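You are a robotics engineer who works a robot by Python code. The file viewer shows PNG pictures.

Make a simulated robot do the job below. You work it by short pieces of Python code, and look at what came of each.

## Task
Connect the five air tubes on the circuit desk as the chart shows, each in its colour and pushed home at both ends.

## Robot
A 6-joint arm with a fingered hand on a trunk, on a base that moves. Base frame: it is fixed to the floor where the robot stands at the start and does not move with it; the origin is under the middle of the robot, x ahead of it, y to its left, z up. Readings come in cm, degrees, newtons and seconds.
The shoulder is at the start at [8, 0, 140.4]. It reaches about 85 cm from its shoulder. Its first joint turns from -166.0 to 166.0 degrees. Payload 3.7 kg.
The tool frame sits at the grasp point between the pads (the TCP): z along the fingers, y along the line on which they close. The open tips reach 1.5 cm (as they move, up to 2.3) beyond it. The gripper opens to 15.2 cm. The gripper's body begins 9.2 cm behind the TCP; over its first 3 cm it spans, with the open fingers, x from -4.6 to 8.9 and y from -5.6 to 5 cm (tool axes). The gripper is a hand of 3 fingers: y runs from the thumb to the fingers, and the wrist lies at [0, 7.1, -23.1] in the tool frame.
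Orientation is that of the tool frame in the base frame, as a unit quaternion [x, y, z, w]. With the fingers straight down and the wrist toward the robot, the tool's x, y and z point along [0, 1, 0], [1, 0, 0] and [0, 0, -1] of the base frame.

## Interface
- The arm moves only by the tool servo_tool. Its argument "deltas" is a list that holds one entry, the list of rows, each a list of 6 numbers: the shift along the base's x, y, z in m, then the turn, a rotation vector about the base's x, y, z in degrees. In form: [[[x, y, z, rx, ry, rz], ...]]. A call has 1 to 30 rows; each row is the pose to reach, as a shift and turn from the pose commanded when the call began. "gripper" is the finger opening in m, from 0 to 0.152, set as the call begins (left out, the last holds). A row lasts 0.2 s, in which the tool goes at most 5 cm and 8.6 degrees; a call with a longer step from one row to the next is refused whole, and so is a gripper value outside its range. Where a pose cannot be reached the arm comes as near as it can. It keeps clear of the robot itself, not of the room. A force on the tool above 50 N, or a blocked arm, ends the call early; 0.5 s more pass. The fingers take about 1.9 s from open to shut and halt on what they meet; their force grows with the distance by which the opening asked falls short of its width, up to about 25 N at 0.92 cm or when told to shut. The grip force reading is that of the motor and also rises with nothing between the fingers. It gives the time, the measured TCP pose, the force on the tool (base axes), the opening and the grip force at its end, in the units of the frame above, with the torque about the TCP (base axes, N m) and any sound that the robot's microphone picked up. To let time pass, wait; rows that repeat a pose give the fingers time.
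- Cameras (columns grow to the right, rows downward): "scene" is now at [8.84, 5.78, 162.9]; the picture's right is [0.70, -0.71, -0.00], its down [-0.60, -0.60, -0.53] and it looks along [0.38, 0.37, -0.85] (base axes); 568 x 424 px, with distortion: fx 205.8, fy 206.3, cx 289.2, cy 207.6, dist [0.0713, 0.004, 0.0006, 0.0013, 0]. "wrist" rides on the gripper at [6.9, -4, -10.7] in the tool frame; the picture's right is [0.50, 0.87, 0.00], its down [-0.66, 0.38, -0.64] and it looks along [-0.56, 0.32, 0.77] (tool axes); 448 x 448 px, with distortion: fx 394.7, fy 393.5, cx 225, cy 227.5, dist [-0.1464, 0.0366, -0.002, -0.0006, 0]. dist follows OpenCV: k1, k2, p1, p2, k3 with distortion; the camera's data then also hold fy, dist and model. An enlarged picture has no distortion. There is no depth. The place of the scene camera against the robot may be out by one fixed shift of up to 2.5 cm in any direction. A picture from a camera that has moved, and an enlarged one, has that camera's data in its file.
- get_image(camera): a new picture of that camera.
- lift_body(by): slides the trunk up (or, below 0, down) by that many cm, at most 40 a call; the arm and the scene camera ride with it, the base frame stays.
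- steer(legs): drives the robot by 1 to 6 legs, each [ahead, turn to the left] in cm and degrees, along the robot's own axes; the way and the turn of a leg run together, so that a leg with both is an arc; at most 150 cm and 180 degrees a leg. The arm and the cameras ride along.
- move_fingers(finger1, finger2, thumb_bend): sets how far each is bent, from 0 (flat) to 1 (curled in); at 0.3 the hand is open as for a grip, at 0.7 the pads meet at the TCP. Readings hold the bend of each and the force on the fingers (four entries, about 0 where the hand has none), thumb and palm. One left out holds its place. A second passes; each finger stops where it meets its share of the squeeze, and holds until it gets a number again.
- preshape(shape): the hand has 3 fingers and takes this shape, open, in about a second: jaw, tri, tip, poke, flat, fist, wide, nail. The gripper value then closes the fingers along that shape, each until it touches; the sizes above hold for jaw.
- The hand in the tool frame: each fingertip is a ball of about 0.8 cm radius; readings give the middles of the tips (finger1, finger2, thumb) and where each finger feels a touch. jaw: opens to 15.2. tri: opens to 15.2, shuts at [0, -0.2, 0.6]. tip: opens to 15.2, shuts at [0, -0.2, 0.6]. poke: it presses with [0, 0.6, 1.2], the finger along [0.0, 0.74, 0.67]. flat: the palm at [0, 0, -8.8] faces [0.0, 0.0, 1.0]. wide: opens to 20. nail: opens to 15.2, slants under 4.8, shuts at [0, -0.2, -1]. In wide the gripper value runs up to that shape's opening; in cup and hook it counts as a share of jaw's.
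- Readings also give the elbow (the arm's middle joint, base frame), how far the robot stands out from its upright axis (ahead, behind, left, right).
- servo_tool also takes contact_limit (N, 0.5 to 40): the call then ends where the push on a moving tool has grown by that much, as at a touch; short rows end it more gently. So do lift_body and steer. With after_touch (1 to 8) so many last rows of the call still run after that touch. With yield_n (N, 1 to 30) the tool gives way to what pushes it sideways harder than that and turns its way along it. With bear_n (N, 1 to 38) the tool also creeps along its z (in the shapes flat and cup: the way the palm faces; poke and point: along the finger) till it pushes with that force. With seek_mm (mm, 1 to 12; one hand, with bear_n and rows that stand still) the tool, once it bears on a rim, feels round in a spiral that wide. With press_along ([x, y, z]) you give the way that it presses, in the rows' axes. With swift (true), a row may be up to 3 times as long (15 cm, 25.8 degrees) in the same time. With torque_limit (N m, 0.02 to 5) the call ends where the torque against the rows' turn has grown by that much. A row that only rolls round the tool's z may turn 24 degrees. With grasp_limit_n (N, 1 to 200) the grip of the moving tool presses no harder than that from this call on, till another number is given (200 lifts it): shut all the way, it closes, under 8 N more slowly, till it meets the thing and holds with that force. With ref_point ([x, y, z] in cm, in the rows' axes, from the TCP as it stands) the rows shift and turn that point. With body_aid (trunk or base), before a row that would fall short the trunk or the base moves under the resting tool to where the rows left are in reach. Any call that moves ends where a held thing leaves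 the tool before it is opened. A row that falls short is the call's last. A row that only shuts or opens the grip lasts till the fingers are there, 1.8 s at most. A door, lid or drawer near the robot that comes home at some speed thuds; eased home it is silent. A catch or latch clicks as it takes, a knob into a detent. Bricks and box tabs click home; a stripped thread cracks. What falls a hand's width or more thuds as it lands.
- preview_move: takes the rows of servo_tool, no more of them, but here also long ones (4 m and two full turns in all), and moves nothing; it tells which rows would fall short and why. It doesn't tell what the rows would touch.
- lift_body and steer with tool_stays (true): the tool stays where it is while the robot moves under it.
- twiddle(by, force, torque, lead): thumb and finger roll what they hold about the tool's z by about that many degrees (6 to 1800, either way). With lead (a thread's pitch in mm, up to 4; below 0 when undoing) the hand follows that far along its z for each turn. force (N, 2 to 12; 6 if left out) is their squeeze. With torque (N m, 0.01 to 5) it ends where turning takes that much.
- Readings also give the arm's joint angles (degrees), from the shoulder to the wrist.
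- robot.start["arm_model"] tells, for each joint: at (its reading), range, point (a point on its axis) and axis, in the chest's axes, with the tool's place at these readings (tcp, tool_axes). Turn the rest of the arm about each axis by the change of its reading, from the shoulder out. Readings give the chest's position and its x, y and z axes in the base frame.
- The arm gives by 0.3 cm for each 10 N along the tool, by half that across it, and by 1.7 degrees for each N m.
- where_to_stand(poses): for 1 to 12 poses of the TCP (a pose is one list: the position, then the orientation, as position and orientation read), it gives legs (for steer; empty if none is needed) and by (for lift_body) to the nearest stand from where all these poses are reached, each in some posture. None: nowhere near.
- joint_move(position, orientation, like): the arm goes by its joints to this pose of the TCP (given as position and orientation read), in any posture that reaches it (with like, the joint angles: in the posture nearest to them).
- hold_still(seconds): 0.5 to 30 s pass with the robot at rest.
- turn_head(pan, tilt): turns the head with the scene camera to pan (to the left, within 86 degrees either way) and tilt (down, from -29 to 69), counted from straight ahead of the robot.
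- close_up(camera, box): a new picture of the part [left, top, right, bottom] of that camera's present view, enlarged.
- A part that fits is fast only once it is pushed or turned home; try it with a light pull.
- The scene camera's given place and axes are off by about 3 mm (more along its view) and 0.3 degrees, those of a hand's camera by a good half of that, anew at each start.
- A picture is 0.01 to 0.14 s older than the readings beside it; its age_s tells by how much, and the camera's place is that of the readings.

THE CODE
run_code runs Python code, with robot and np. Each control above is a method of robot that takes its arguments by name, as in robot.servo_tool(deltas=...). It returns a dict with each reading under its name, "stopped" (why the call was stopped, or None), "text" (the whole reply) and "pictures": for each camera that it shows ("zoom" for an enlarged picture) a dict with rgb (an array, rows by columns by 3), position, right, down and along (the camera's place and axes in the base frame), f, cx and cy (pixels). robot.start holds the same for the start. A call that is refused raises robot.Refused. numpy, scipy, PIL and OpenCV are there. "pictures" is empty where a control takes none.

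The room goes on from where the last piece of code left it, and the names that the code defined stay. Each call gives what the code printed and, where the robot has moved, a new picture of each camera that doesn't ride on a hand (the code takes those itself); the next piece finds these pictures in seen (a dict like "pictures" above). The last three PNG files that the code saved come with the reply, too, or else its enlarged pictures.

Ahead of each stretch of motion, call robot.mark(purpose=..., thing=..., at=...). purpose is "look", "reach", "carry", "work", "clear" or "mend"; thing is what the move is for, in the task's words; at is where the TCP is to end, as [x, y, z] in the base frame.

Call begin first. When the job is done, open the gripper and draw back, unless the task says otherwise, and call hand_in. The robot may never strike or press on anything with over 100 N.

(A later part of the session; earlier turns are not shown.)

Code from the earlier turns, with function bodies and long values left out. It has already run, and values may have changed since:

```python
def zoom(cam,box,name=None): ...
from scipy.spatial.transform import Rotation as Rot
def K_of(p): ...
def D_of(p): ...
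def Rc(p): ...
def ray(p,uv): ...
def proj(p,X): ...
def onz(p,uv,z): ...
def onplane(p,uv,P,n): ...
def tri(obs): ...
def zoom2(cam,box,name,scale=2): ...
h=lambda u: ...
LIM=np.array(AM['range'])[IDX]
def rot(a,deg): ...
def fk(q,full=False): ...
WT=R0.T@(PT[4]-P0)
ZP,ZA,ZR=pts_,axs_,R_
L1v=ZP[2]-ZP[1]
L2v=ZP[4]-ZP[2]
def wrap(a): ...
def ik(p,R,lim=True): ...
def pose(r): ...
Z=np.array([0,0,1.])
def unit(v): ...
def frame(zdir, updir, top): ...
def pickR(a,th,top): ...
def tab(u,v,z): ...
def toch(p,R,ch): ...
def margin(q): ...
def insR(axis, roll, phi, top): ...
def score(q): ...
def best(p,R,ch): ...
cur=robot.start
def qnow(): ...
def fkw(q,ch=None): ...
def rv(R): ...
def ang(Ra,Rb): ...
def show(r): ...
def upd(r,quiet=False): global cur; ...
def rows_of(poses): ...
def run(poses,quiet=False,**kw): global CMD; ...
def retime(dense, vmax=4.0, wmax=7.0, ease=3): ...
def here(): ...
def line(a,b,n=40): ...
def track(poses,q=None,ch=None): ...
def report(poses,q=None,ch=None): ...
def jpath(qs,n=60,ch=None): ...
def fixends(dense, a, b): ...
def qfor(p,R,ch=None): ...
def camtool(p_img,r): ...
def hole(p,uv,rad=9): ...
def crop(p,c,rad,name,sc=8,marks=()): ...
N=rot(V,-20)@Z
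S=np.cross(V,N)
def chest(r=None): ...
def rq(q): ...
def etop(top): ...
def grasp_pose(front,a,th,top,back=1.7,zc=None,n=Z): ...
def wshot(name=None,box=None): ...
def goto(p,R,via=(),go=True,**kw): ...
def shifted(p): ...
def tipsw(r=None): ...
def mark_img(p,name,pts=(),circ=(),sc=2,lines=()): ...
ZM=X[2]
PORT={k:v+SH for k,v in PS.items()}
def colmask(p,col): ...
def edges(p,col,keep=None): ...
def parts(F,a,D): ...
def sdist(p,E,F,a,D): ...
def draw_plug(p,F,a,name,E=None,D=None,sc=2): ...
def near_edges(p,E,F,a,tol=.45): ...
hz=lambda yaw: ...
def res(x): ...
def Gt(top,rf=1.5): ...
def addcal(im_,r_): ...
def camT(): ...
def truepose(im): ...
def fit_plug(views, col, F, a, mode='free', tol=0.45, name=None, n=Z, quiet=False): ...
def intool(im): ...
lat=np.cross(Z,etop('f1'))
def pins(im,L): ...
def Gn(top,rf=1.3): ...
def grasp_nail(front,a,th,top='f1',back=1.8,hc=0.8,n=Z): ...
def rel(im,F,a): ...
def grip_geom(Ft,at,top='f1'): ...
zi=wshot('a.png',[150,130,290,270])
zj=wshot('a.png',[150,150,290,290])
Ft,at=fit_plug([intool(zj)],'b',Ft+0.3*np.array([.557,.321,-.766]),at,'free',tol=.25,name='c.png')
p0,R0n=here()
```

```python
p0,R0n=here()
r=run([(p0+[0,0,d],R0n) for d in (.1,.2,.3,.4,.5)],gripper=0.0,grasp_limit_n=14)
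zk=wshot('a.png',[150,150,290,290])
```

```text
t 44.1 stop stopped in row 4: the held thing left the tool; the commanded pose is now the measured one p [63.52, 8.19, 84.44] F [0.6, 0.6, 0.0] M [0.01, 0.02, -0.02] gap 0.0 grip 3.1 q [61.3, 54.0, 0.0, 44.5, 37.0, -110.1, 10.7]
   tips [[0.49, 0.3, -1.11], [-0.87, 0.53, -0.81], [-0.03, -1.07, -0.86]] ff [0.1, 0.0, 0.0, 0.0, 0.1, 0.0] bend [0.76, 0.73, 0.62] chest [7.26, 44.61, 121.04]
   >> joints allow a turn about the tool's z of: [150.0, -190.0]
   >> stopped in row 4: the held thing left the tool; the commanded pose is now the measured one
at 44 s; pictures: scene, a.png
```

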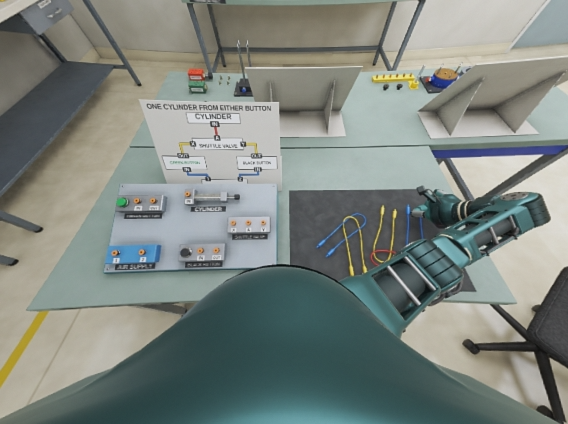

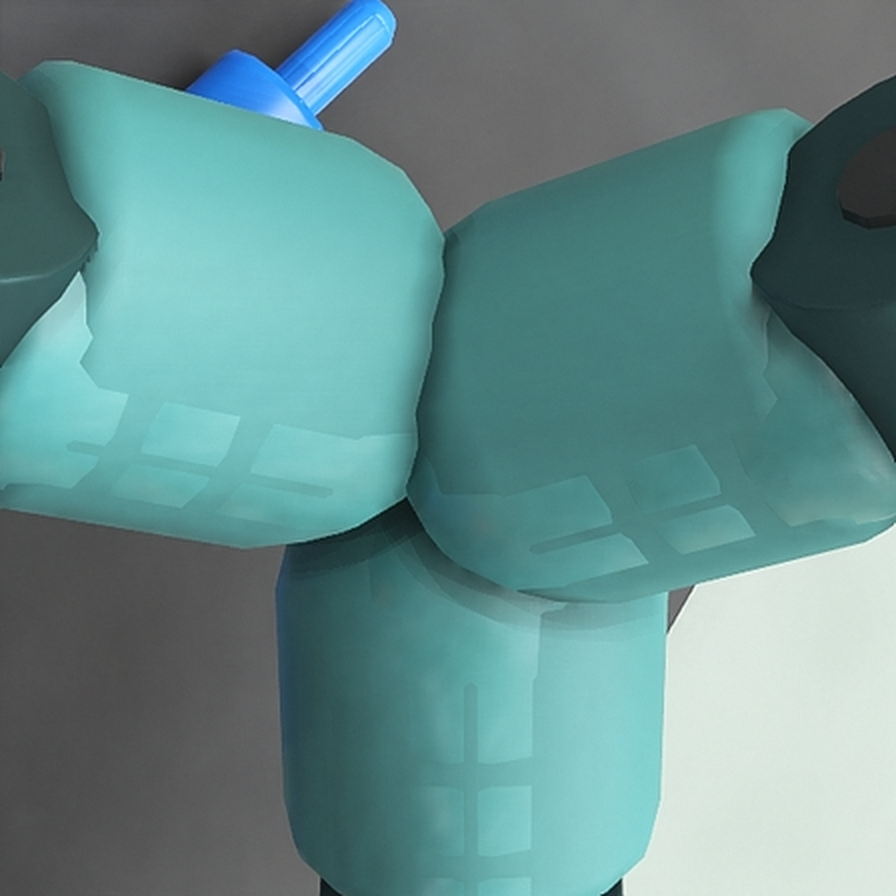

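```python
p0,R0n=here()
robot.mark(purpose='mend',thing='blue air tube, first plug',at=(p0-[0,0,3]).tolist())
r=run([(p0+[0,0,-d],R0n) for d in (.1,.3,.5,.7,.8)],gripper=0.019,grasp_limit_n=5)
wl=wshot('b.png');zl=wshot('a.png',[80,60,280,260])
```

```text
t 45.5 stop None p [63.46, 8.19, 83.62] F [0.7, 0.9, -0.2] M [0.0, -0.02, 0.02] gap 1.88 grip 0.1 q [61.2, 53.9, 0.0, 43.1, 36.6, -108.9, 9.8]
   tips [[1.65, 0.95, -1.0], [-1.57, 0.92, -0.97], [0.08, -1.8, -0.85]] ff [0.0, 0.0, 0.0, 0.0, 0.1, 0.0] bend [0.71, 0.71, 0.57] chest [7.26, 44.61, 121.04]
   >> joints allow a turn about the tool's z of: [150.0, -190.0]
at 46 s; pictures: scene, b.png, a.png
```

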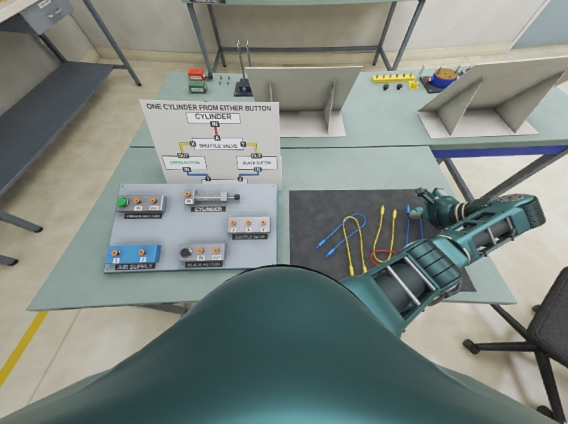

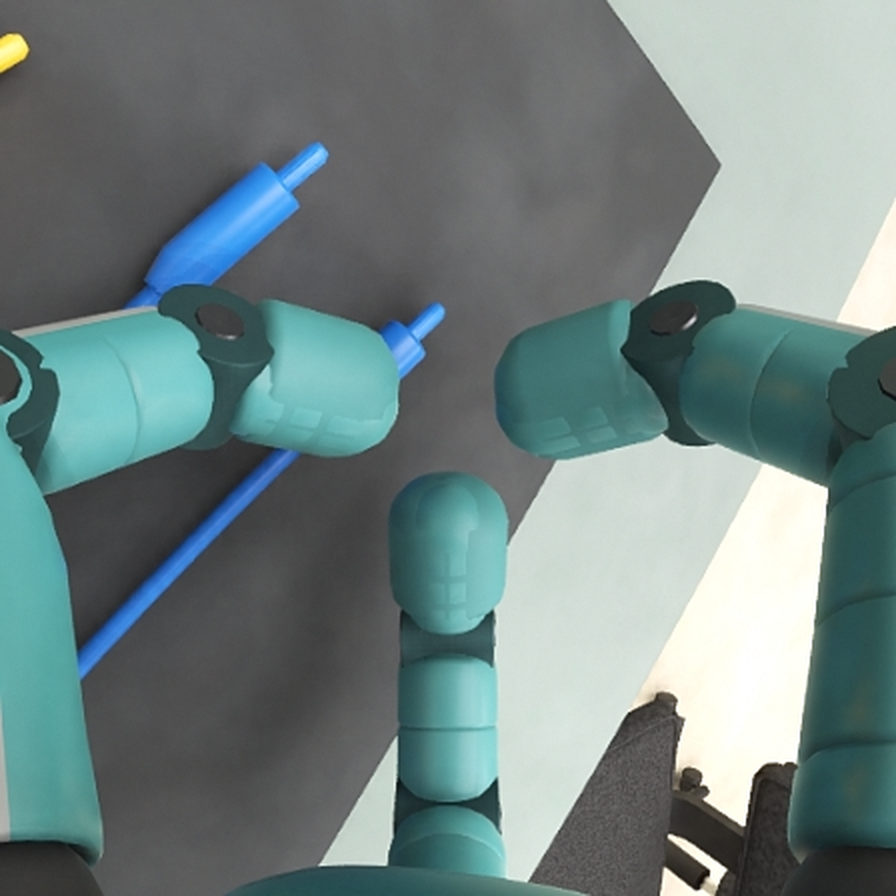

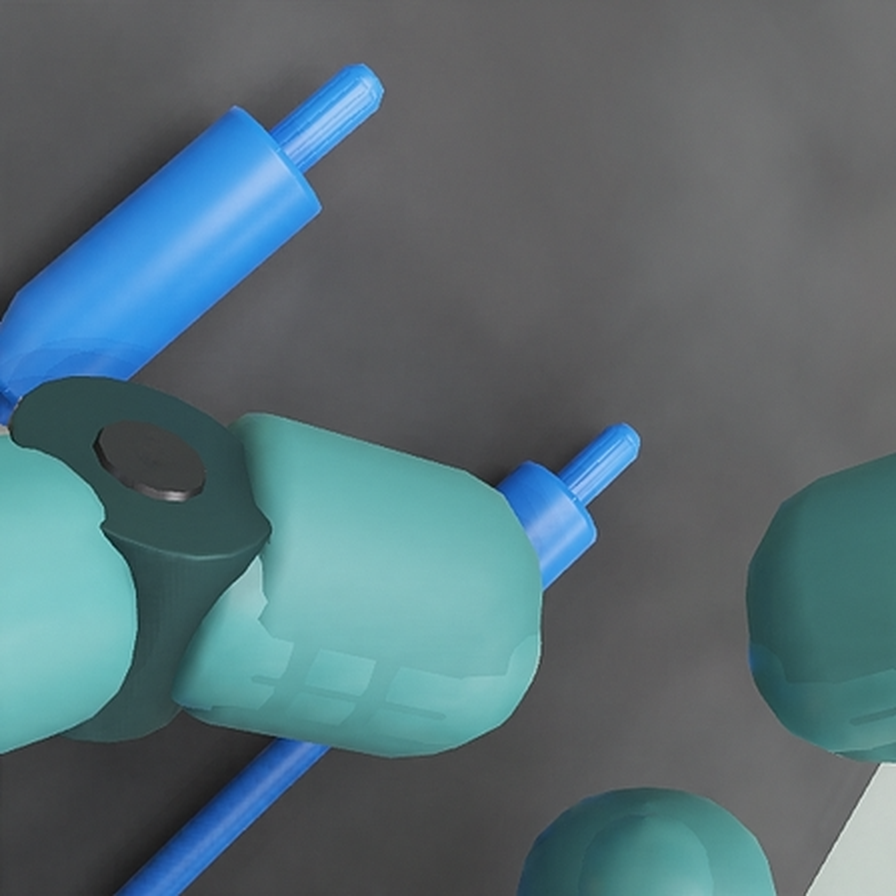

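```python
def guess(im,front_px,rear_px,z=None):
    z=ZM+.55 if z is None else z
    F=onz(im,h(front_px),z);B=onz(im,h(rear_px),z);return F,unit(F-B)
Fa,aa=fit_plug([zl],'b',*guess(zl,(275,160),(10,405)),'level',name='a.png')
Fb,ab=fit_plug([zl],'b',*guess(zl,(560,503),(300,745),Fa[2]),'flat',name='b.png')
l=np.cross(Z,ab);print('twin rel fwd,left',(Fa-Fb)@ab,(Fa-Fb)@l,np.degrees(aa@l),'twin rear',(Fa-3.3*aa-Fb)@l)
print('tube pts left offset',[((onz(zl,h(u),Fa[2]-.15)-Fb)@ab,(onz(zl,h(u),Fa[2]-.15)-Fb)@l) for u in [(300,745),(150,885)]])
print(truepose(zl)[0],cur['position'])
```

```text
fit level [64.656 12.417 81.062] [ 0.998 -0.065  0.   ] n 359 med 0.44
fit flat [64.649  8.605 81.062] [ 0.995 -0.095  0.   ] n 148 med 0.5
twin rel fwd,left -0.35780055406250283 3.7951472700307525 1.74992001571949 twin rear 3.694359112491927
tube pts left offset [(np.float64(-3.211110782217877), np.float64(-0.06936657629225647)), (np.float64(-4.929150199519839), np.float64(-0.05998256868386778))]
[63.604  8.384 83.548] [63.46, 8.19, 83.62]
at 46 s; pictures: a.png, b.png
```

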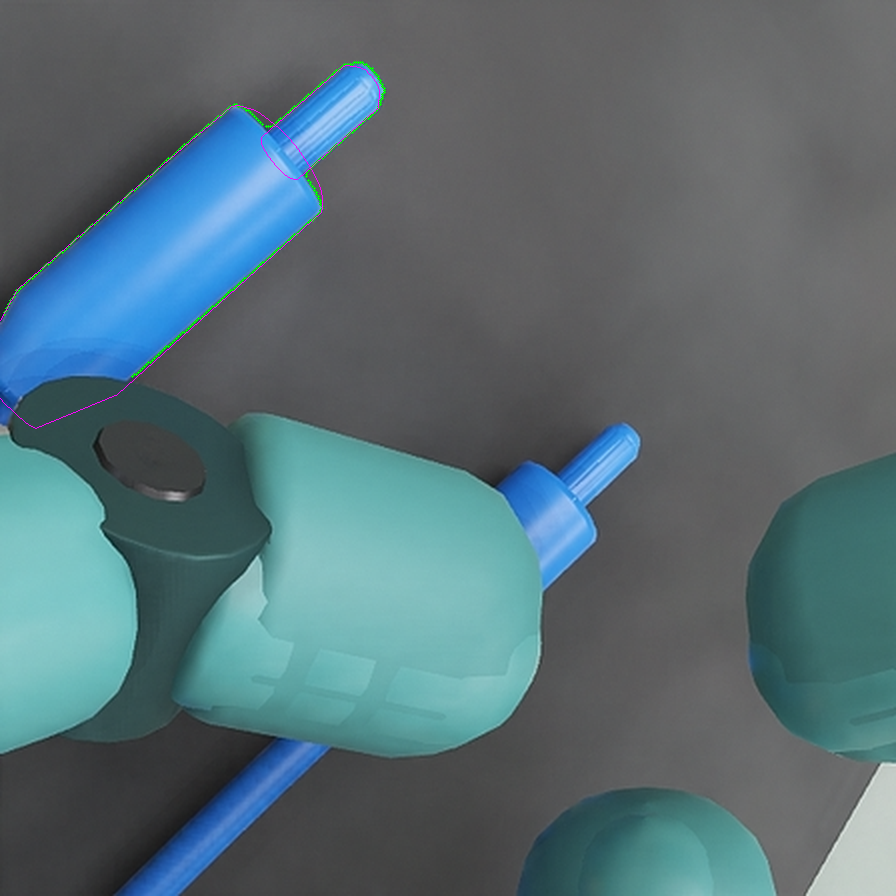

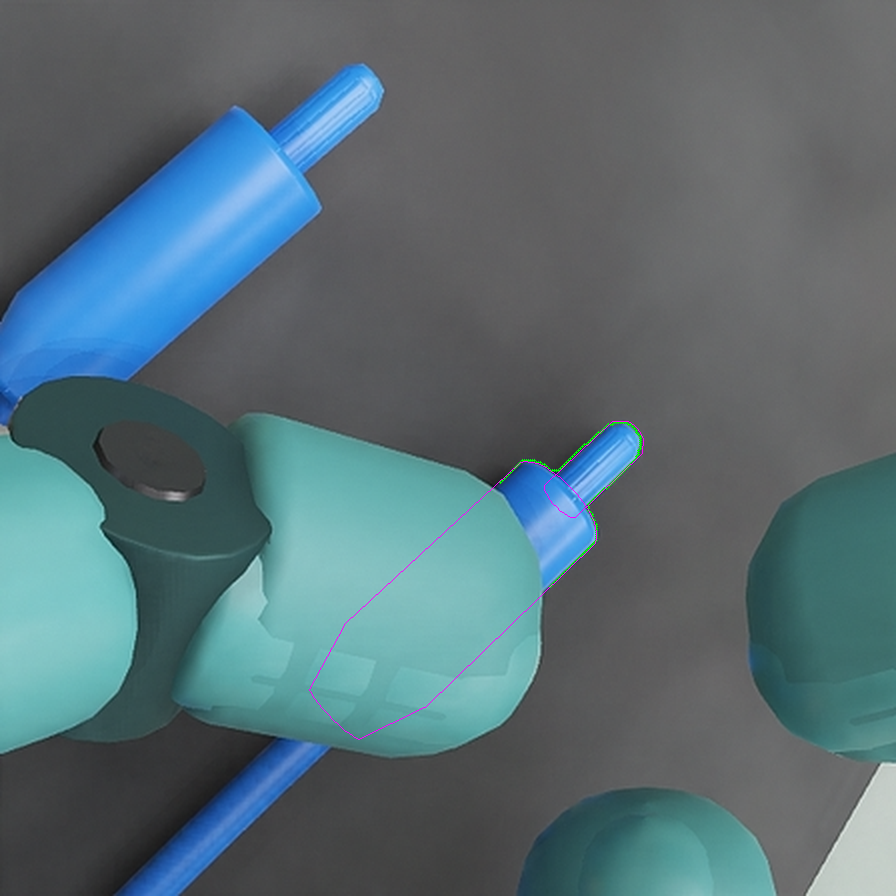

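```python
ZP_=80.64
Fb,ab=fit_plug([zl],'b',*guess(zl,(560,503),(300,745),ZP_),'flat')
print(fit_plug([zl],'b',Fa,aa,'free'))
l=np.cross(Z,ab)
CMD=truepose(zl);p0=CMD[0]
gp,gR=grasp_nail(Fb,ab,37,back=1.85,hc=0.5)   # pads about 0.87 over the mat at this opening
print(gp-p0,track([(gp-1.2*l,gR)]))
path=[(gp+d*Z-s*l,gR) for d,s in ((1.9,0.05),(1.3,.1),(.9,.12),(.68,.2),(.58,.55),(.5,.9),(.45,1.2),(.4,1.2))]
r=run(path,True)
path=[(gp+d*Z-1.1*l,gR) for d in (.3,.2,.1,0.,-.1,-.2,-.3,-.4,-.5,-.6)]
r=run(path,contact_limit=5.0)
zm=wshot('a.png',[150,150,290,290]);wm=wshot('b.png')
Ft,at=fit_plug([intool(zm)],'b',*rel(zm,Fb-1.0*l,ab),'free',name='c.png');grip_geom(Ft,at)
```

```text
fit flat [64.811  8.378 80.64 ] [ 0.996 -0.087  0.   ] n 148 med 0.49
fit free [64.639 12.43  81.121] [ 0.987 -0.032  0.157] n 362 med 0.25
(array([64.639, 12.43 , 81.121]), array([ 0.987, -0.032,  0.157]))
[ 0.481  0.058 -2.815] [[nan nan nan nan nan nan]]
t 49.3 stop stopped in row 5: the force on the tool changed by as much as was asked; the commanded pose now lies on the row's line, as far along as the tool got p [63.91, 7.3, 81.89] F [-0.5, 3.0, 6.4] M [0.1, 0.11, -0.02] gap 2.07 grip 0.0 q [60.6, 63.3, 0.0, 19.8, 33.0, -98.5, 4.5]
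   tips [[1.65, 0.95, -1.0], [-1.57, 0.92, -0.97], [-0.01, -1.97, -0.68]] ff [0.0, 0.1, 0.0, 0.1, 6.3, 0.0] bend [0.71, 0.71, 0.56] chest [7.15, 44.59, 121.0]
   >> touch: [-, -, [-0.52, -1.64, 0.01]]
   >> joints allow a turn about the tool's z of: [150.0, -190.0]
   >> stopped in row 5: the force on the tool changed by as much as was asked; the commanded pose now lies on the row's line, as far along as the tool got
fit free [ 0.424 -0.134  1.061] [0.88  0.25  0.403] n 102 med 1.75
plug in tool [ 0.424 -0.134  1.061] [0.88  0.25  0.403] phi 66.2 lat -0.33 yaw -12.8
   f1 (fwd,lat,up) [ 0.518 -0.714  2.48 ]
   f2 (fwd,lat,up) [-2.311  0.686  1.845]
   th (fwd,lat,up) [-1.544 -2.045  0.164]
   touch th [-1.632 -1.237 -0.266]
at 50 s; pictures: scene, a.png, b.png, c.png
```

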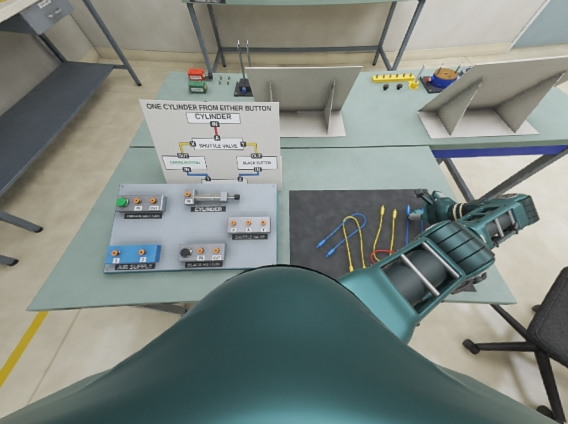

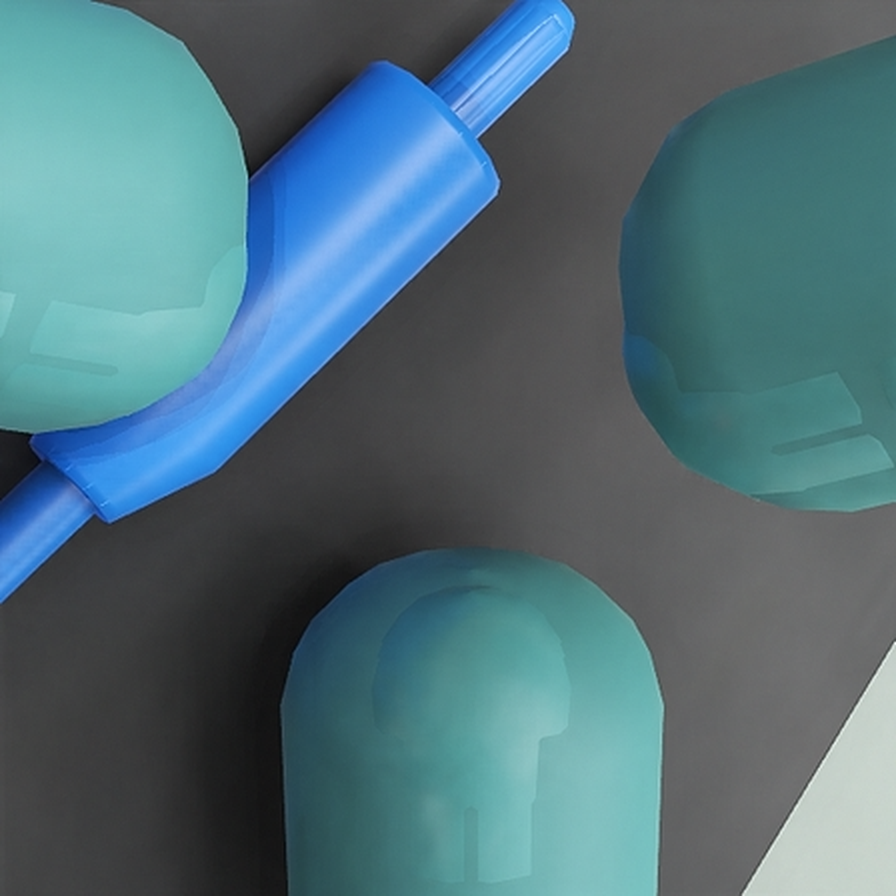

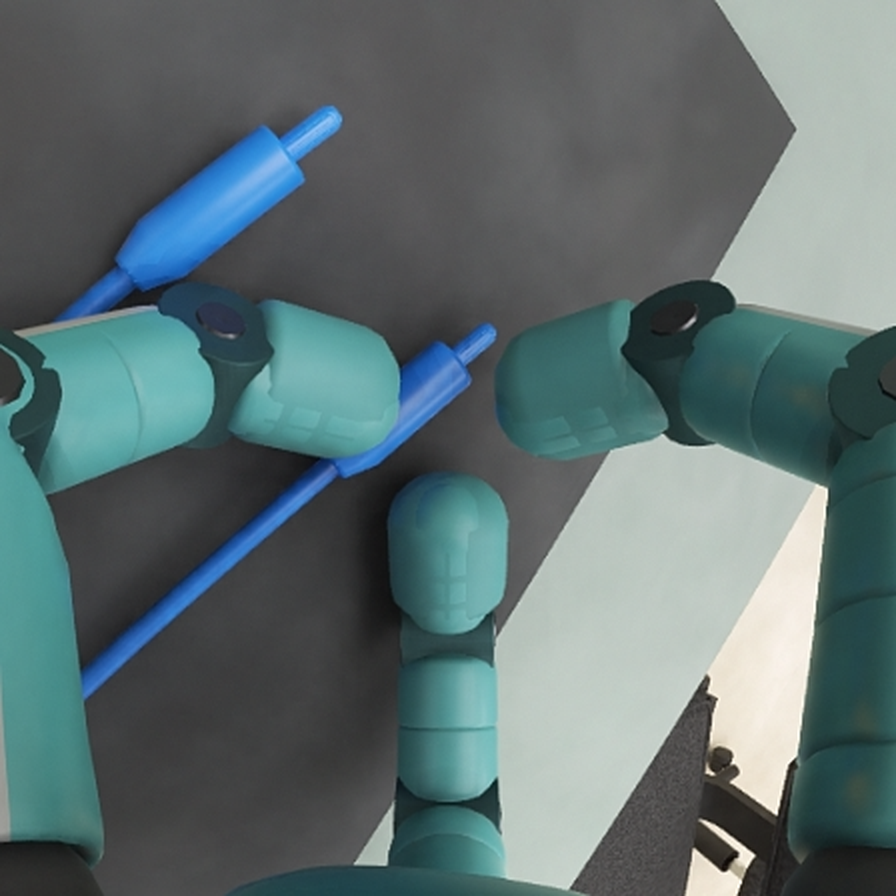

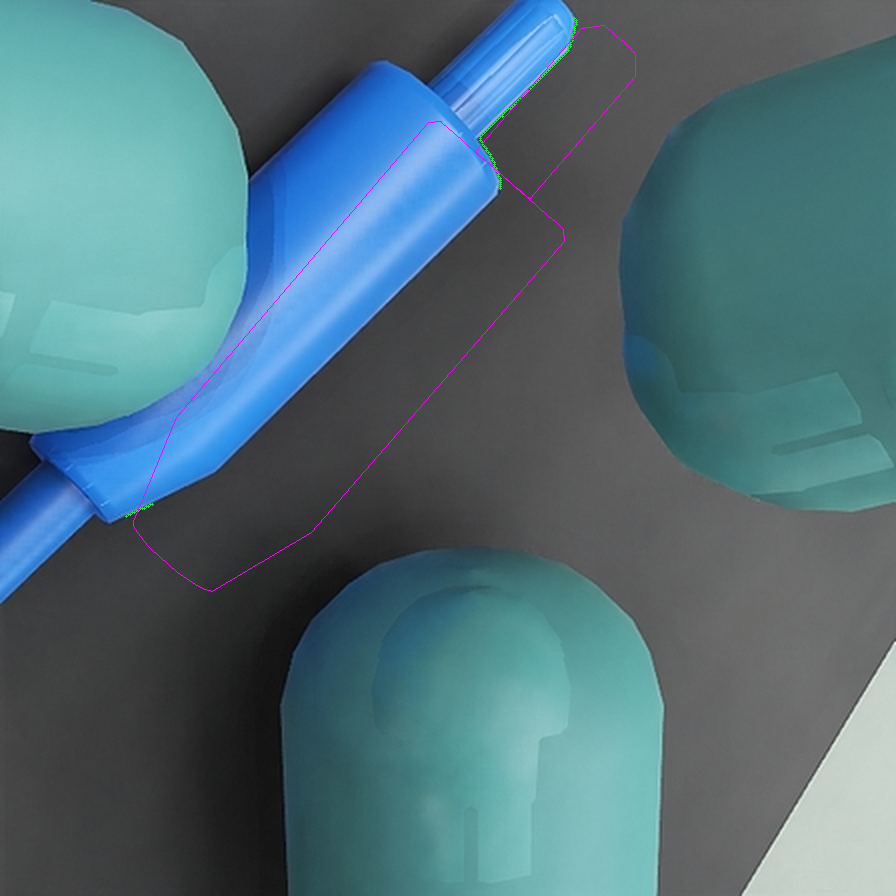

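```python
zm2=wshot(None,[130,130,290,290])
F2,a2=fit_plug([zm],'b',*guess(zm,(445,122),(70,490),ZP_),'level',name='a.png')
F3,a3=fit_plug([zm],'b',F2,a2,'free')
Ft,at=rel(zm,F2,a2);grip_geom(Ft,at);print(truepose(zm)[0],np.degrees(np.arccos(-truepose(zm)[1][2,2])),truepose(zm)[1]@lat)
zt=wshot(None,[40,40,190,190])
Fa,aa=fit_plug([zt],'b',*guess(wm,(283,152),(128,278),ZP_+.3),'free',name='b.png')
l=np.cross(Z,a2);print('twin',(Fa-F2)@a2,(Fa-F2)@l,(Fa-3*aa-F2)@l,(Fa-3*aa)[2])
print(robot.preview_move(deltas=[[[0,0,-0.01,0,0,0]]])['text'])
```

```text
fit level [64.815  8.048 80.701] [ 0.997 -0.072  0.   ] n 482 med 0.44
fit free [64.815  8.048 80.701] [ 0.997 -0.071  0.001] n 482 med 0.44
plug in tool [ 0.497 -0.578  1.131] [0.701 0.387 0.599] phi 53.2 lat -0.75 yaw -0.9
   f1 (fwd,lat,up) [0.123 0.691 2.777]
   f2 (fwd,lat,up) [-2.128  2.275  1.107]
   th (fwd,lat,up) [-1.979 -0.999  0.75 ]
   touch th [-1.796 -0.441  0.043]
[63.962  7.373 81.523] 36.79153992004375 [-0.087 -0.996  0.002]
fit free [64.704 11.983 80.941] [ 0.985 -0.092  0.144] n 757 med 0.31
twin -0.3933429742275264 3.9170700452311773 3.98066316979014 80.50921418784627
every row is in reach
fingertips at the last pose, as now bent (base frame): [[64.7, 7.3, 82.4], [62.3, 5.9, 80.7], [62.6, 9.0, 80.7]]
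at 50 s; pictures: scene, a.png, b.png
```

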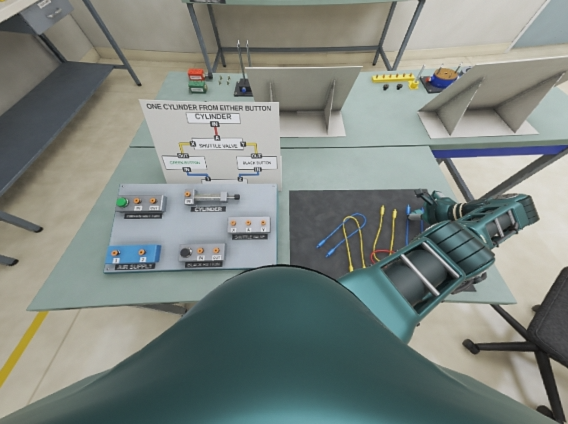

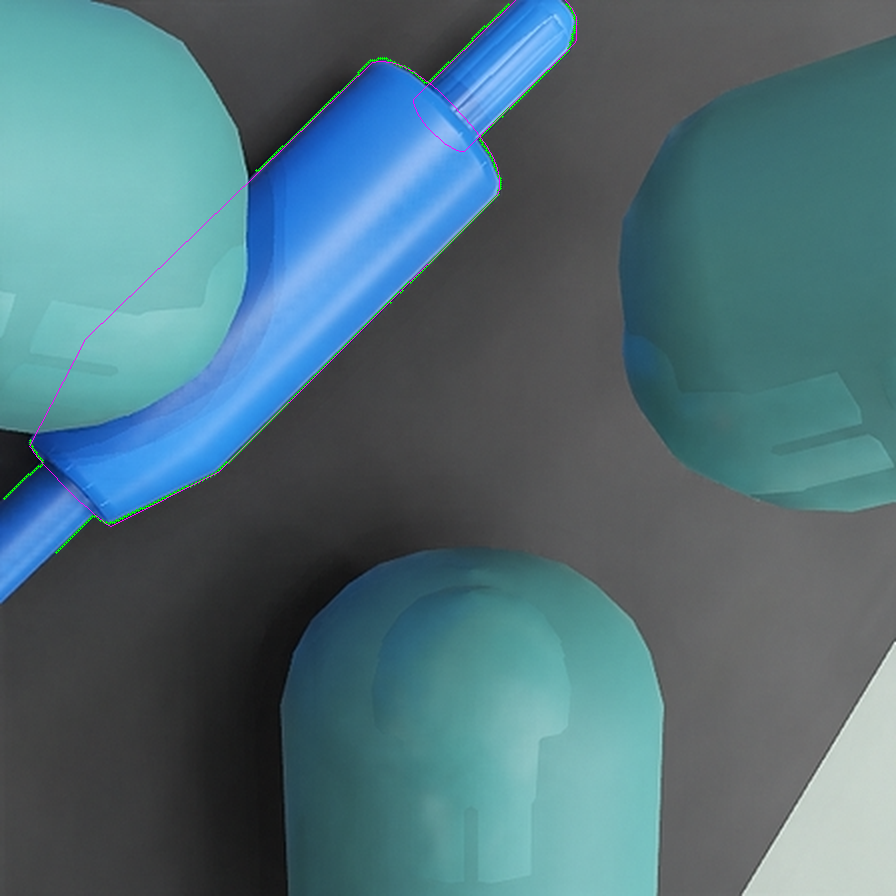

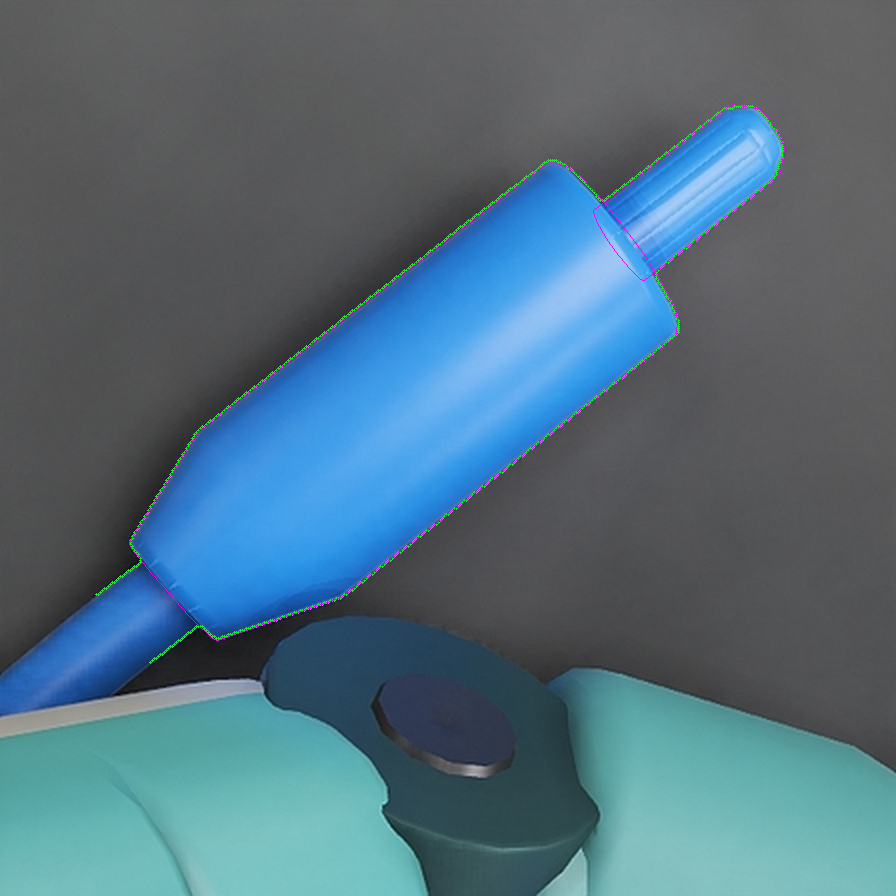

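```python
c,hd=chest()
for dzz,dh,fw in ((0,0,0),(-4,0,0),(-7,0,0),(0,-30,0),(0,-45,0),(0,0,5),(0,-30,4)):
    ch=(c+[0,0,dzz]+fw*hz(np.radians(hd+dh)),hd+dh)
    print(dzz,dh,fw,[[rq(q) for q in ik(*toch(*grasp_nail(F2-s*l,a2,th,hc=hc),ch),lim=False) if q[4]<0] for th,s,hc in ((20,0,.5),(35,1.5,.5),(35,1.5,5))])
def insPose(port,roll,Ft,at,gap=0.):
    # tool pose that puts the sleeve front 'gap' above the port, top finger towards 'roll'
    e=rot(N,roll)@S;lat=unit(np.cross(at,etop('f1')));up=np.cross(lat,at)
    R=np.array([-N,np.cross(-N,e),e]).T@np.array([at,lat,up])
    return port+gap*N-R@Ft,R
at0=np.array([.82*.866,.82*.5,.574]);Ft0=np.array([.25,.14,.8])
for hz_ in (121,130,140):
  ch=(np.array([*c[:2],hz_]),hd);print('trunk',hz_)
  for k in ('s1','gIN','s2','bIN','gOUT','cIN','X','A','Y','bOUT'):
    print(k,' '.join(f'{r}:{best(*insPose(PORT[k],r,Ft0,at0),ch)[0]:.0f}' for r in range(-180,180,15) if best(*insPose(PORT[k],r,Ft0,at0),ch)[0]>0))
```

```text
0 0 0 [[], [], []]
Traceback (most recent call last):
  File "code45", line 5, in <module>
    print(dzz,dh,fw,[[rq(q) for q in ik(*toch(*grasp_nail(F2-s*l,a2,th,hc=hc),ch),lim=False) if q[4]<0] for th,s,hc in ((20,0,.5),(35,1.5,.5),(35,1.5,5))])
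                                     ~~^^^^^^^^^^^^^^^^^^^^^^^^^^^^^^^^^^^^^^^^^^^^^^^^^^^^^
  File "code7", line 39, in ik
    q=np.array([q1,q2,q3,wrap(s[0]),s[1],wrap(sg*s[2])])
ValueError: setting an array element with a sequence. The requested array has an inhomogeneous shape after 1 dimensions. The detected shape was (6,) + inhomogeneous part.
at 50 s; pictures: none, as the robot has not moved
```

```python
Fp,ap=F2.copy(),a2.copy()
KIN=dict(l1=np.linalg.norm(L1v),l2=np.linalg.norm(L2v),a1=np.degrees(np.arctan2(L1v[0],-L1v[2])),a2=np.degrees(np.arctan2(L2v[0],-L2v[2])))
def ik(p,R,lim=True):
    l1,l2,a1,a2=KIN['l1'],KIN['l2'],KIN['a1'],KIN['a2']
    W=p+R@WT-ZP[1]; r=np.hypot(W[0],W[1]); d=np.linalg.norm(W)
    if d>l1+l2-1e-6 or d<abs(l1-l2): return []
    q1=-np.degrees(np.arctan2(W[1],W[0]))
    e=np.degrees(np.arccos((d*d-l1*l1-l2*l2)/(2*l1*l2)))
    b=np.degrees(np.arctan2(r,-W[2])); g=np.degrees(np.arctan2(l2*np.sin(np.radians(e)),l1+l2*np.cos(np.radians(e))))
    q2=b-g-a1; q3=e+a1-a2
    R3=rot(ZA[0],q1)@rot(ZA[1],q2)@rot(ZA[2],q3)
    M=R3.T@R@ZR.T
    B=np.array([np.cross(ZA[4],ZA[3]),ZA[4],ZA[3]]).T
    Mb=B.T@M@B; sg=np.sign(ZA[5]@ZA[3])
    al,be,ga=Rot.from_matrix(Mb).as_euler('ZYZ',degrees=True)
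    out=[]
    for s in ((al,be,ga),(al+180,-be,ga+180)):
        q=np.array([q1,q2,q3,wrap(s[0]),s[1],wrap(sg*s[2])])
        if not lim or (np.all(q>=LIM[:,0]-.3) and np.all(q<=LIM[:,1]+.3)): out.append(q)
    return out
def score(q): return min(q[2]-28,q[4]+115,164-abs(q[3]),172-abs(q[5]),-q[4]-10,147-q[2])
c,hd=chest()
for dzz,dh,fw in ((0,0,0),(-4,0,0),(-7,0,0),(0,-30,0),(0,-45,0),(0,0,5),(0,-30,4)):
    ch=(c+[0,0,dzz]+fw*hz(np.radians(hd+dh)),hd+dh)
    print(dzz,dh,fw,[[rq(q) for q in ik(*toch(*grasp_nail(Fp-s*l,ap,th,hc=hc),ch),lim=False) if q[4]<0] for th,s,hc in ((20,0,.5),(35,1.5,.5),(35,1.5,5))])
def insPose(port,roll,Ft,at,gap=0.,top='f1'):
    e=rot(N,roll)@S;lat=unit(np.cross(at,etop(top)));up=np.cross(lat,at)
    R=np.array([-N,np.cross(-N,e),e]).T@np.array([at,lat,up])
    return port+gap*N-R@Ft,R
at0=unit([.82*.866,.82*.5,.574]);Ft0=np.array([.25,.14,.8])
for hz_ in (121,130,140):
  ch=(np.array([*c[:2],hz_]),hd);print('trunk',hz_)
  for k in ('s1','gIN','s2','bIN','gOUT','cIN','X','A','Y','bOUT'):
    print(k,' '.join(f'{r}:{best(*insPose(PORT[k],r,Ft0,at0),ch)[0]:.0f}' for r in range(-180,180,15) if best(*insPose(PORT[k],r,Ft0,at0),ch)[0]>0))
```

```text
0 0 0 [[], [], []]
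-4 0 0 [[], [], [(61, 66, 32, 34, -112, 13)]]
-7 0 0 [[], [(61, 66, 28, 33, -109, 11)], [(61, 67, 37, 35, -117, 16)]]
0 -30 0 [[], [(28, 54, 38, 34, -106, 13)], [(28, 54, 48, 36, -114, 18)]]
0 -45 0 [[], [(11, 52, 43, 34, -108, 16)], [(11, 52, 52, 36, -115, 22)]]
0 0 5 [[], [(65, 57, 32, 31, -108, 4)], [(65, 56, 44, 34, -117, 11)]]
0 -30 4 [[(24, 53, 45, 28, -120, 24)], [(30, 44, 59, 36, -116, 17)], [(30, 46, 66, 38, -123, 23)]]
trunk 121
s1 -165:5 -150:22 -135:41 -120:44 -105:24 -90:14 -60:7 -45:17 -30:25 -15:26
gIN -180:7 -165:24 -150:43 -135:43 -120:24 -105:16 -75:5 -60:17 -45:27 -30:17
s2 -165:7 -150:23 -135:42 -120:33 -105:20 -90:15 -60:10 -45:16 -30:22 -15:17 0:8
bIN -165:8 -150:24 -135:20 -120:14 -105:2 -90:11 -75:15 -60:19 -45:19 -30:9
gOUT -180:10 -165:27 -150:45 -135:40 -120:22 -105:17 -75:7 -60:16 -45:25 -30:24
cIN -180:18 -165:36 -150:33 -135:26 -120:15 -90:3 -75:11 -60:18 -45:24 -30:13 -15:5 165:2
X -180:14 -165:20 -150:14 -135:8 -120:10 -105:13 -90:17 -75:18 -60:19 -45:8 165:0
A -180:18 -165:16 -150:12 -120:11 -105:14 -90:20 -75:19 -60:13 -45:3 165:4
Y -180:17 -165:13 -150:6 -135:11 -120:13 -105:18 -90:20 -75:17 -60:7 165:8
bOUT -165:8 -150:22 -135:16 -120:7 -105:10 -90:11 -75:14 -60:20 -45:14 -30:4
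trunk 130
s1 -150:16 -135:37 -120:46 -105:21 -75:11 -60:29 -45:35 -30:36 -15:11
gIN -165:15 -150:39 -135:43 -120:20 -90:10 -75:27 -60:35 -45:28
s2 -165:4 -150:20 -135:39 -120:43 -105:16 -75:19 -60:31 -45:34 -30:34 -15:24 0:10
bIN -165:4 -150:20 -135:40 -120:28 -105:3 -90:30 -75:32 -60:36 -45:25 -30:13 -15:4
gOUT -180:6 -165:24 -150:43 -135:40 -120:16 -90:15 -75:28 -60:34 -45:37 -30:12
cIN -180:16 -165:33 -150:50 -135:26 -105:9 -90:27 -75:31 -60:35 -45:28 -30:18 165:0
X -180:11 -165:29 -150:35 -135:13 -120:15 -105:31 -90:34 -75:33 -60:21 -45:10 -30:0
A -180:15 -165:36 -150:32 -135:6 -120:30 -105:32 -90:36 -75:25 -60:14 -45:4 165:1
Y -180:22 -165:33 -150:15 -135:25 -120:32 -105:35 -90:28 -75:17 -60:7 165:5
bOUT -165:4 -150:20 -135:37 -120:16 -105:24 -90:30 -75:32 -60:28 -45:17 -30:7
trunk 140
s1 -120:17 -105:31 -90:3 -75:10 -60:26 -45:24
gIN -135:20 -120:29 -105:6 -90:9 -75:26 -60:19
s2 -135:20 -120:36 -105:26 -75:17 -60:35 -45:39 -30:25
bIN -165:3 -150:17 -135:37 -120:31 -105:1 -90:35 -75:51 -60:41 -45:30 -30:20 -15:12 0:6 15:4
gOUT -150:16 -135:33 -120:24 -90:13 -75:31 -60:28 -45:4
cIN -180:6 -165:29 -150:42 -135:33 -120:10 -105:11 -90:29 -75:46 -60:35 -45:17
X -180:9 -165:25 -150:48 -135:12 -120:24 -105:44 -90:46 -75:34 -60:24 -45:14 -30:6 -15:0
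A -180:14 -165:32 -150:38 -120:41 -105:49 -90:36 -75:26 -60:16 -45:8 -30:1 165:1
Y -180:20 -165:42 -150:8 -135:29 -120:51 -105:38 -90:28 -75:18 -60:10 -45:2 165:6
bOUT -165:3 -150:17 -135:40 -120:9 -105:33 -90:50 -75:42 -60:31 -45:22 -30:13 -15:6
at 50 s; pictures: none, as the robot has not moved
```

```python
CMD=truepose(zm);p0,R0n=CMD
robot.mark(purpose='mend',thing='blue air tube, first plug',at=(p0+[0,.7,1.2]).tolist())
r=run([(p0+[0,0,.5],R0n),(p0+[0,.3,1.],R0n),(p0+[0,.65,1.3],R0n)],True)
r=upd(robot.steer(legs=[[0,-35]],tool_stays=True));CMD=None
zm=wshot('a.png',[130,130,290,290]);wm=wshot('b.png')
```

```text
t 56.7 stop None p [63.92, 8.11, 82.55] F [-0.3, -0.1, 0.2] M [-0.03, 0.04, -0.02] gap 1.96 grip 0.1 q [21.4, 47.2, 0.0, 56.6, 36.9, -112.7, 20.6]
   tips [[1.65, 0.95, -1.0], [-1.57, 0.92, -0.97], [-0.03, -1.88, -0.98]] ff [0.0, 0.0, 0.1, 0.1, 0.0, 0.1] bend [0.71, 0.71, 0.57] chest [7.26, 44.41, 121.08]
at 57 s; pictures: scene, a.png, b.png
```

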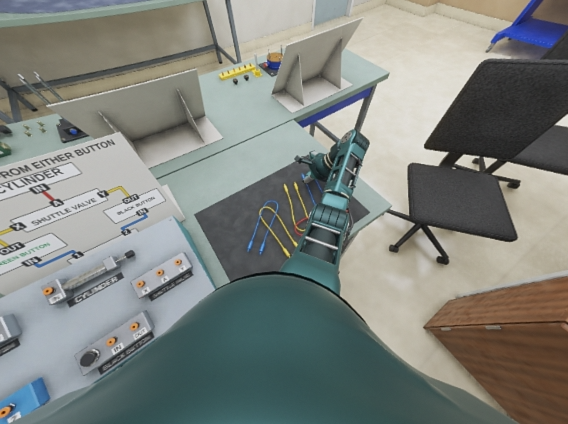

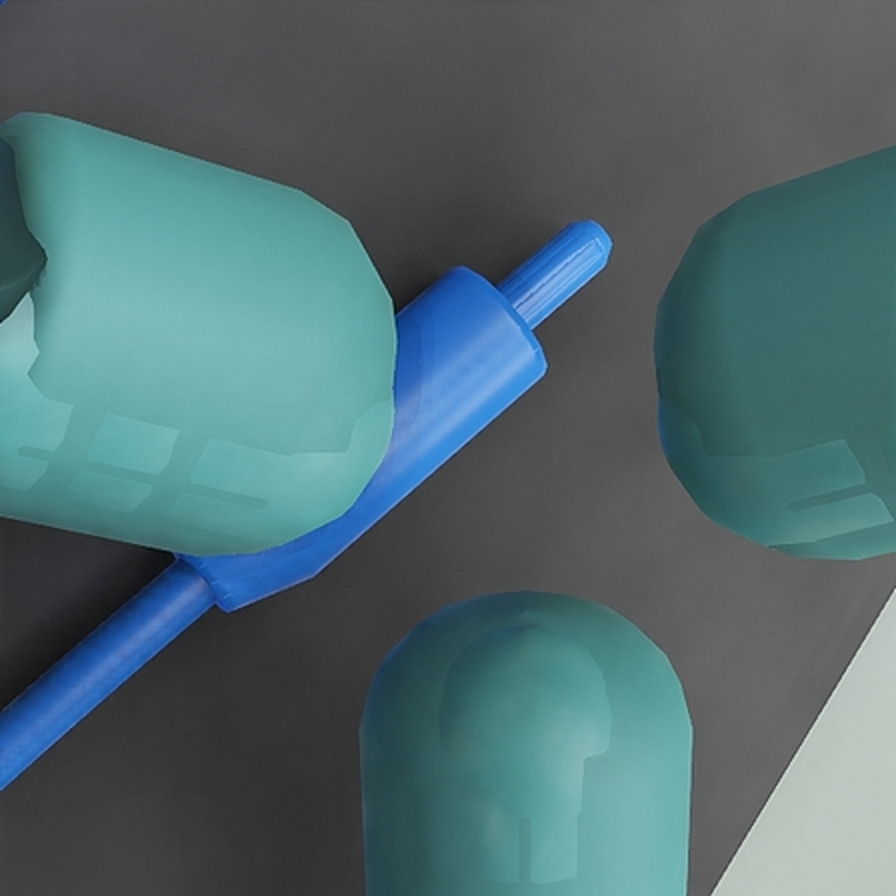

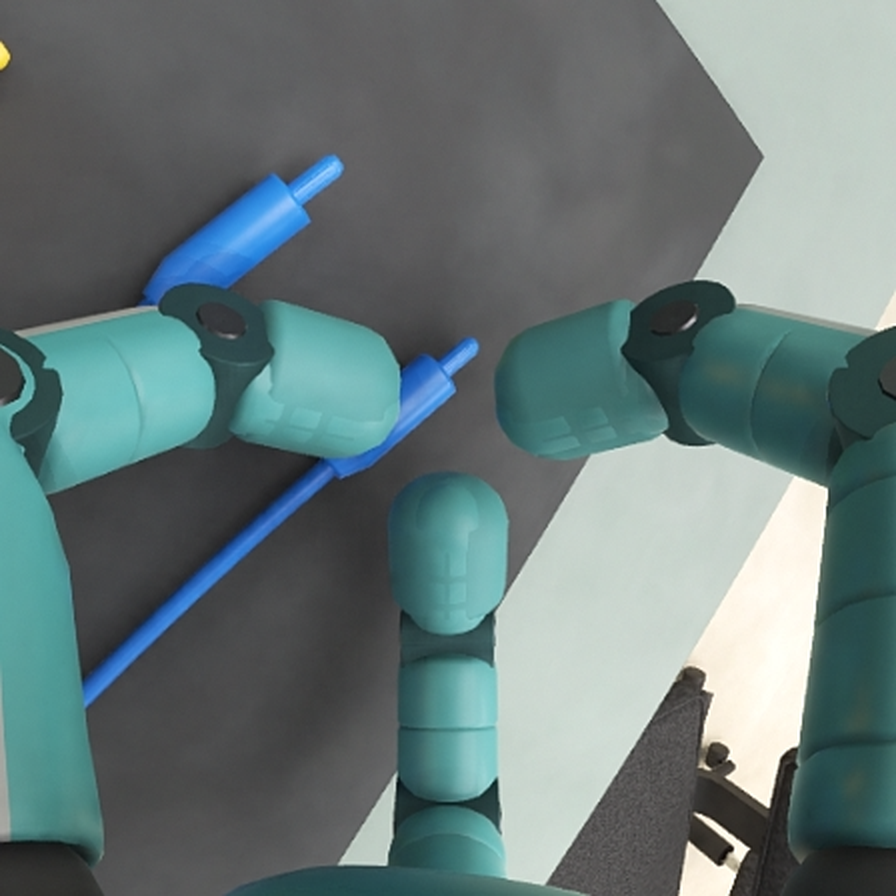

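```python
Fp,ap=fit_plug([zm],'b',*guess(zm,(505,313),(200,580),ZP_),'level')
CMD=truepose(zm);p0=CMD[0];l=np.cross(Z,ap)
gp,gR=grasp_nail(Fp,ap,37,back=1.85,hc=0.5);print(gp-p0)
r=run([(gp+d*Z,gR) for d in (1.3,1.0,.8,.6,.45,.3,.15,0.,-.15)],contact_limit=2.5)
z_=wshot(None,[130,130,290,290]);Ft,at=fit_plug([intool(z_)],'b',*rel(z_,Fp,ap),'free');grip_geom(Ft,at)
p0,R0n=here()
r=run([(p0-[0,0,d],R0n) for d in (.1,.15,.15,.15,.15)],gripper=0.0,grasp_limit_n=4)
if cur['finger forces'][1]>1 and cur['finger forces'][4]>1:
    r=run([(p0+d*Z-s*l,R0n) for d,s in ((.1,0),(.25,.3),(.3,.9),(.25,1.5),(.1,1.7),(0,1.7))])
z_=wshot('a.png',[130,130,290,290]);wm=wshot('b.png')
```

```text
fit level [64.731  7.652 80.828] [ 0.988 -0.153  0.   ] n 381 med 0.37
[ 0.063 -0.411 -1.896]
t 58.5 stop stopped in row 6: the force on the tool changed by as much as was asked; the commanded pose now lies on the row's line, as far along as the tool got p [63.98, 7.7, 81.54] F [-0.7, 0.1, 0.2] M [0.03, 0.03, 0.01] gap 1.99 grip 0.0 q [21.5, 46.3, 0.0, 55.6, 37.3, -109.4, 22.5]
   tips [[1.65, 0.95, -1.0], [-1.57, 0.92, -0.97], [-0.03, -1.88, -0.98]] ff [0.0, 0.1, 0.0, 0.1, 0.2, 0.1] bend [0.71, 0.71, 0.57] chest [7.23, 44.4, 121.08]
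   >> joints allow a turn about the tool's z of: [140.0, -200.0]
   >> stopped in row 6: the force on the tool changed by as much as was asked; the commanded pose now lies on the row's line, as far along as the tool got
fit free [0.032 0.032 1.103] [0.691 0.399 0.603] n 431 med 0.38
plug in tool [0.032 0.032 1.103] [0.691 0.399 0.603] phi 52.9 lat 0.01 yaw 0.0
   f1 (fwd,lat,up) [ 0.217 -0.013  2.8  ]
   f2 (fwd,lat,up) [-2.002  1.571  1.085]
   th (fwd,lat,up) [-2.062 -1.624  1.055]
t 60.3 stop None p [64.03, 7.71, 81.37] F [0.0, -0.1, 0.9] M [0.0, -0.03, 0.0] gap 0.2 grip 3.7 q [21.5, 46.3, 0.0, 55.4, 37.2, -109.2, 22.3]
   tips [[0.65, 0.42, -1.1], [-0.87, 0.51, -1.21], [-0.04, -0.72, -0.97]] ff [0.1, 0.0, 0.1, 0.0, 0.0, 0.1] bend [0.75, 0.75, 0.89] chest [7.24, 44.41, 121.08]
   >> mean force: [-0.43, -0.14, 2.02]
   >> joints allow a turn about the tool's z of: [140.0, -200.0]
at 60 s; pictures: scene, a.png, b.png
```

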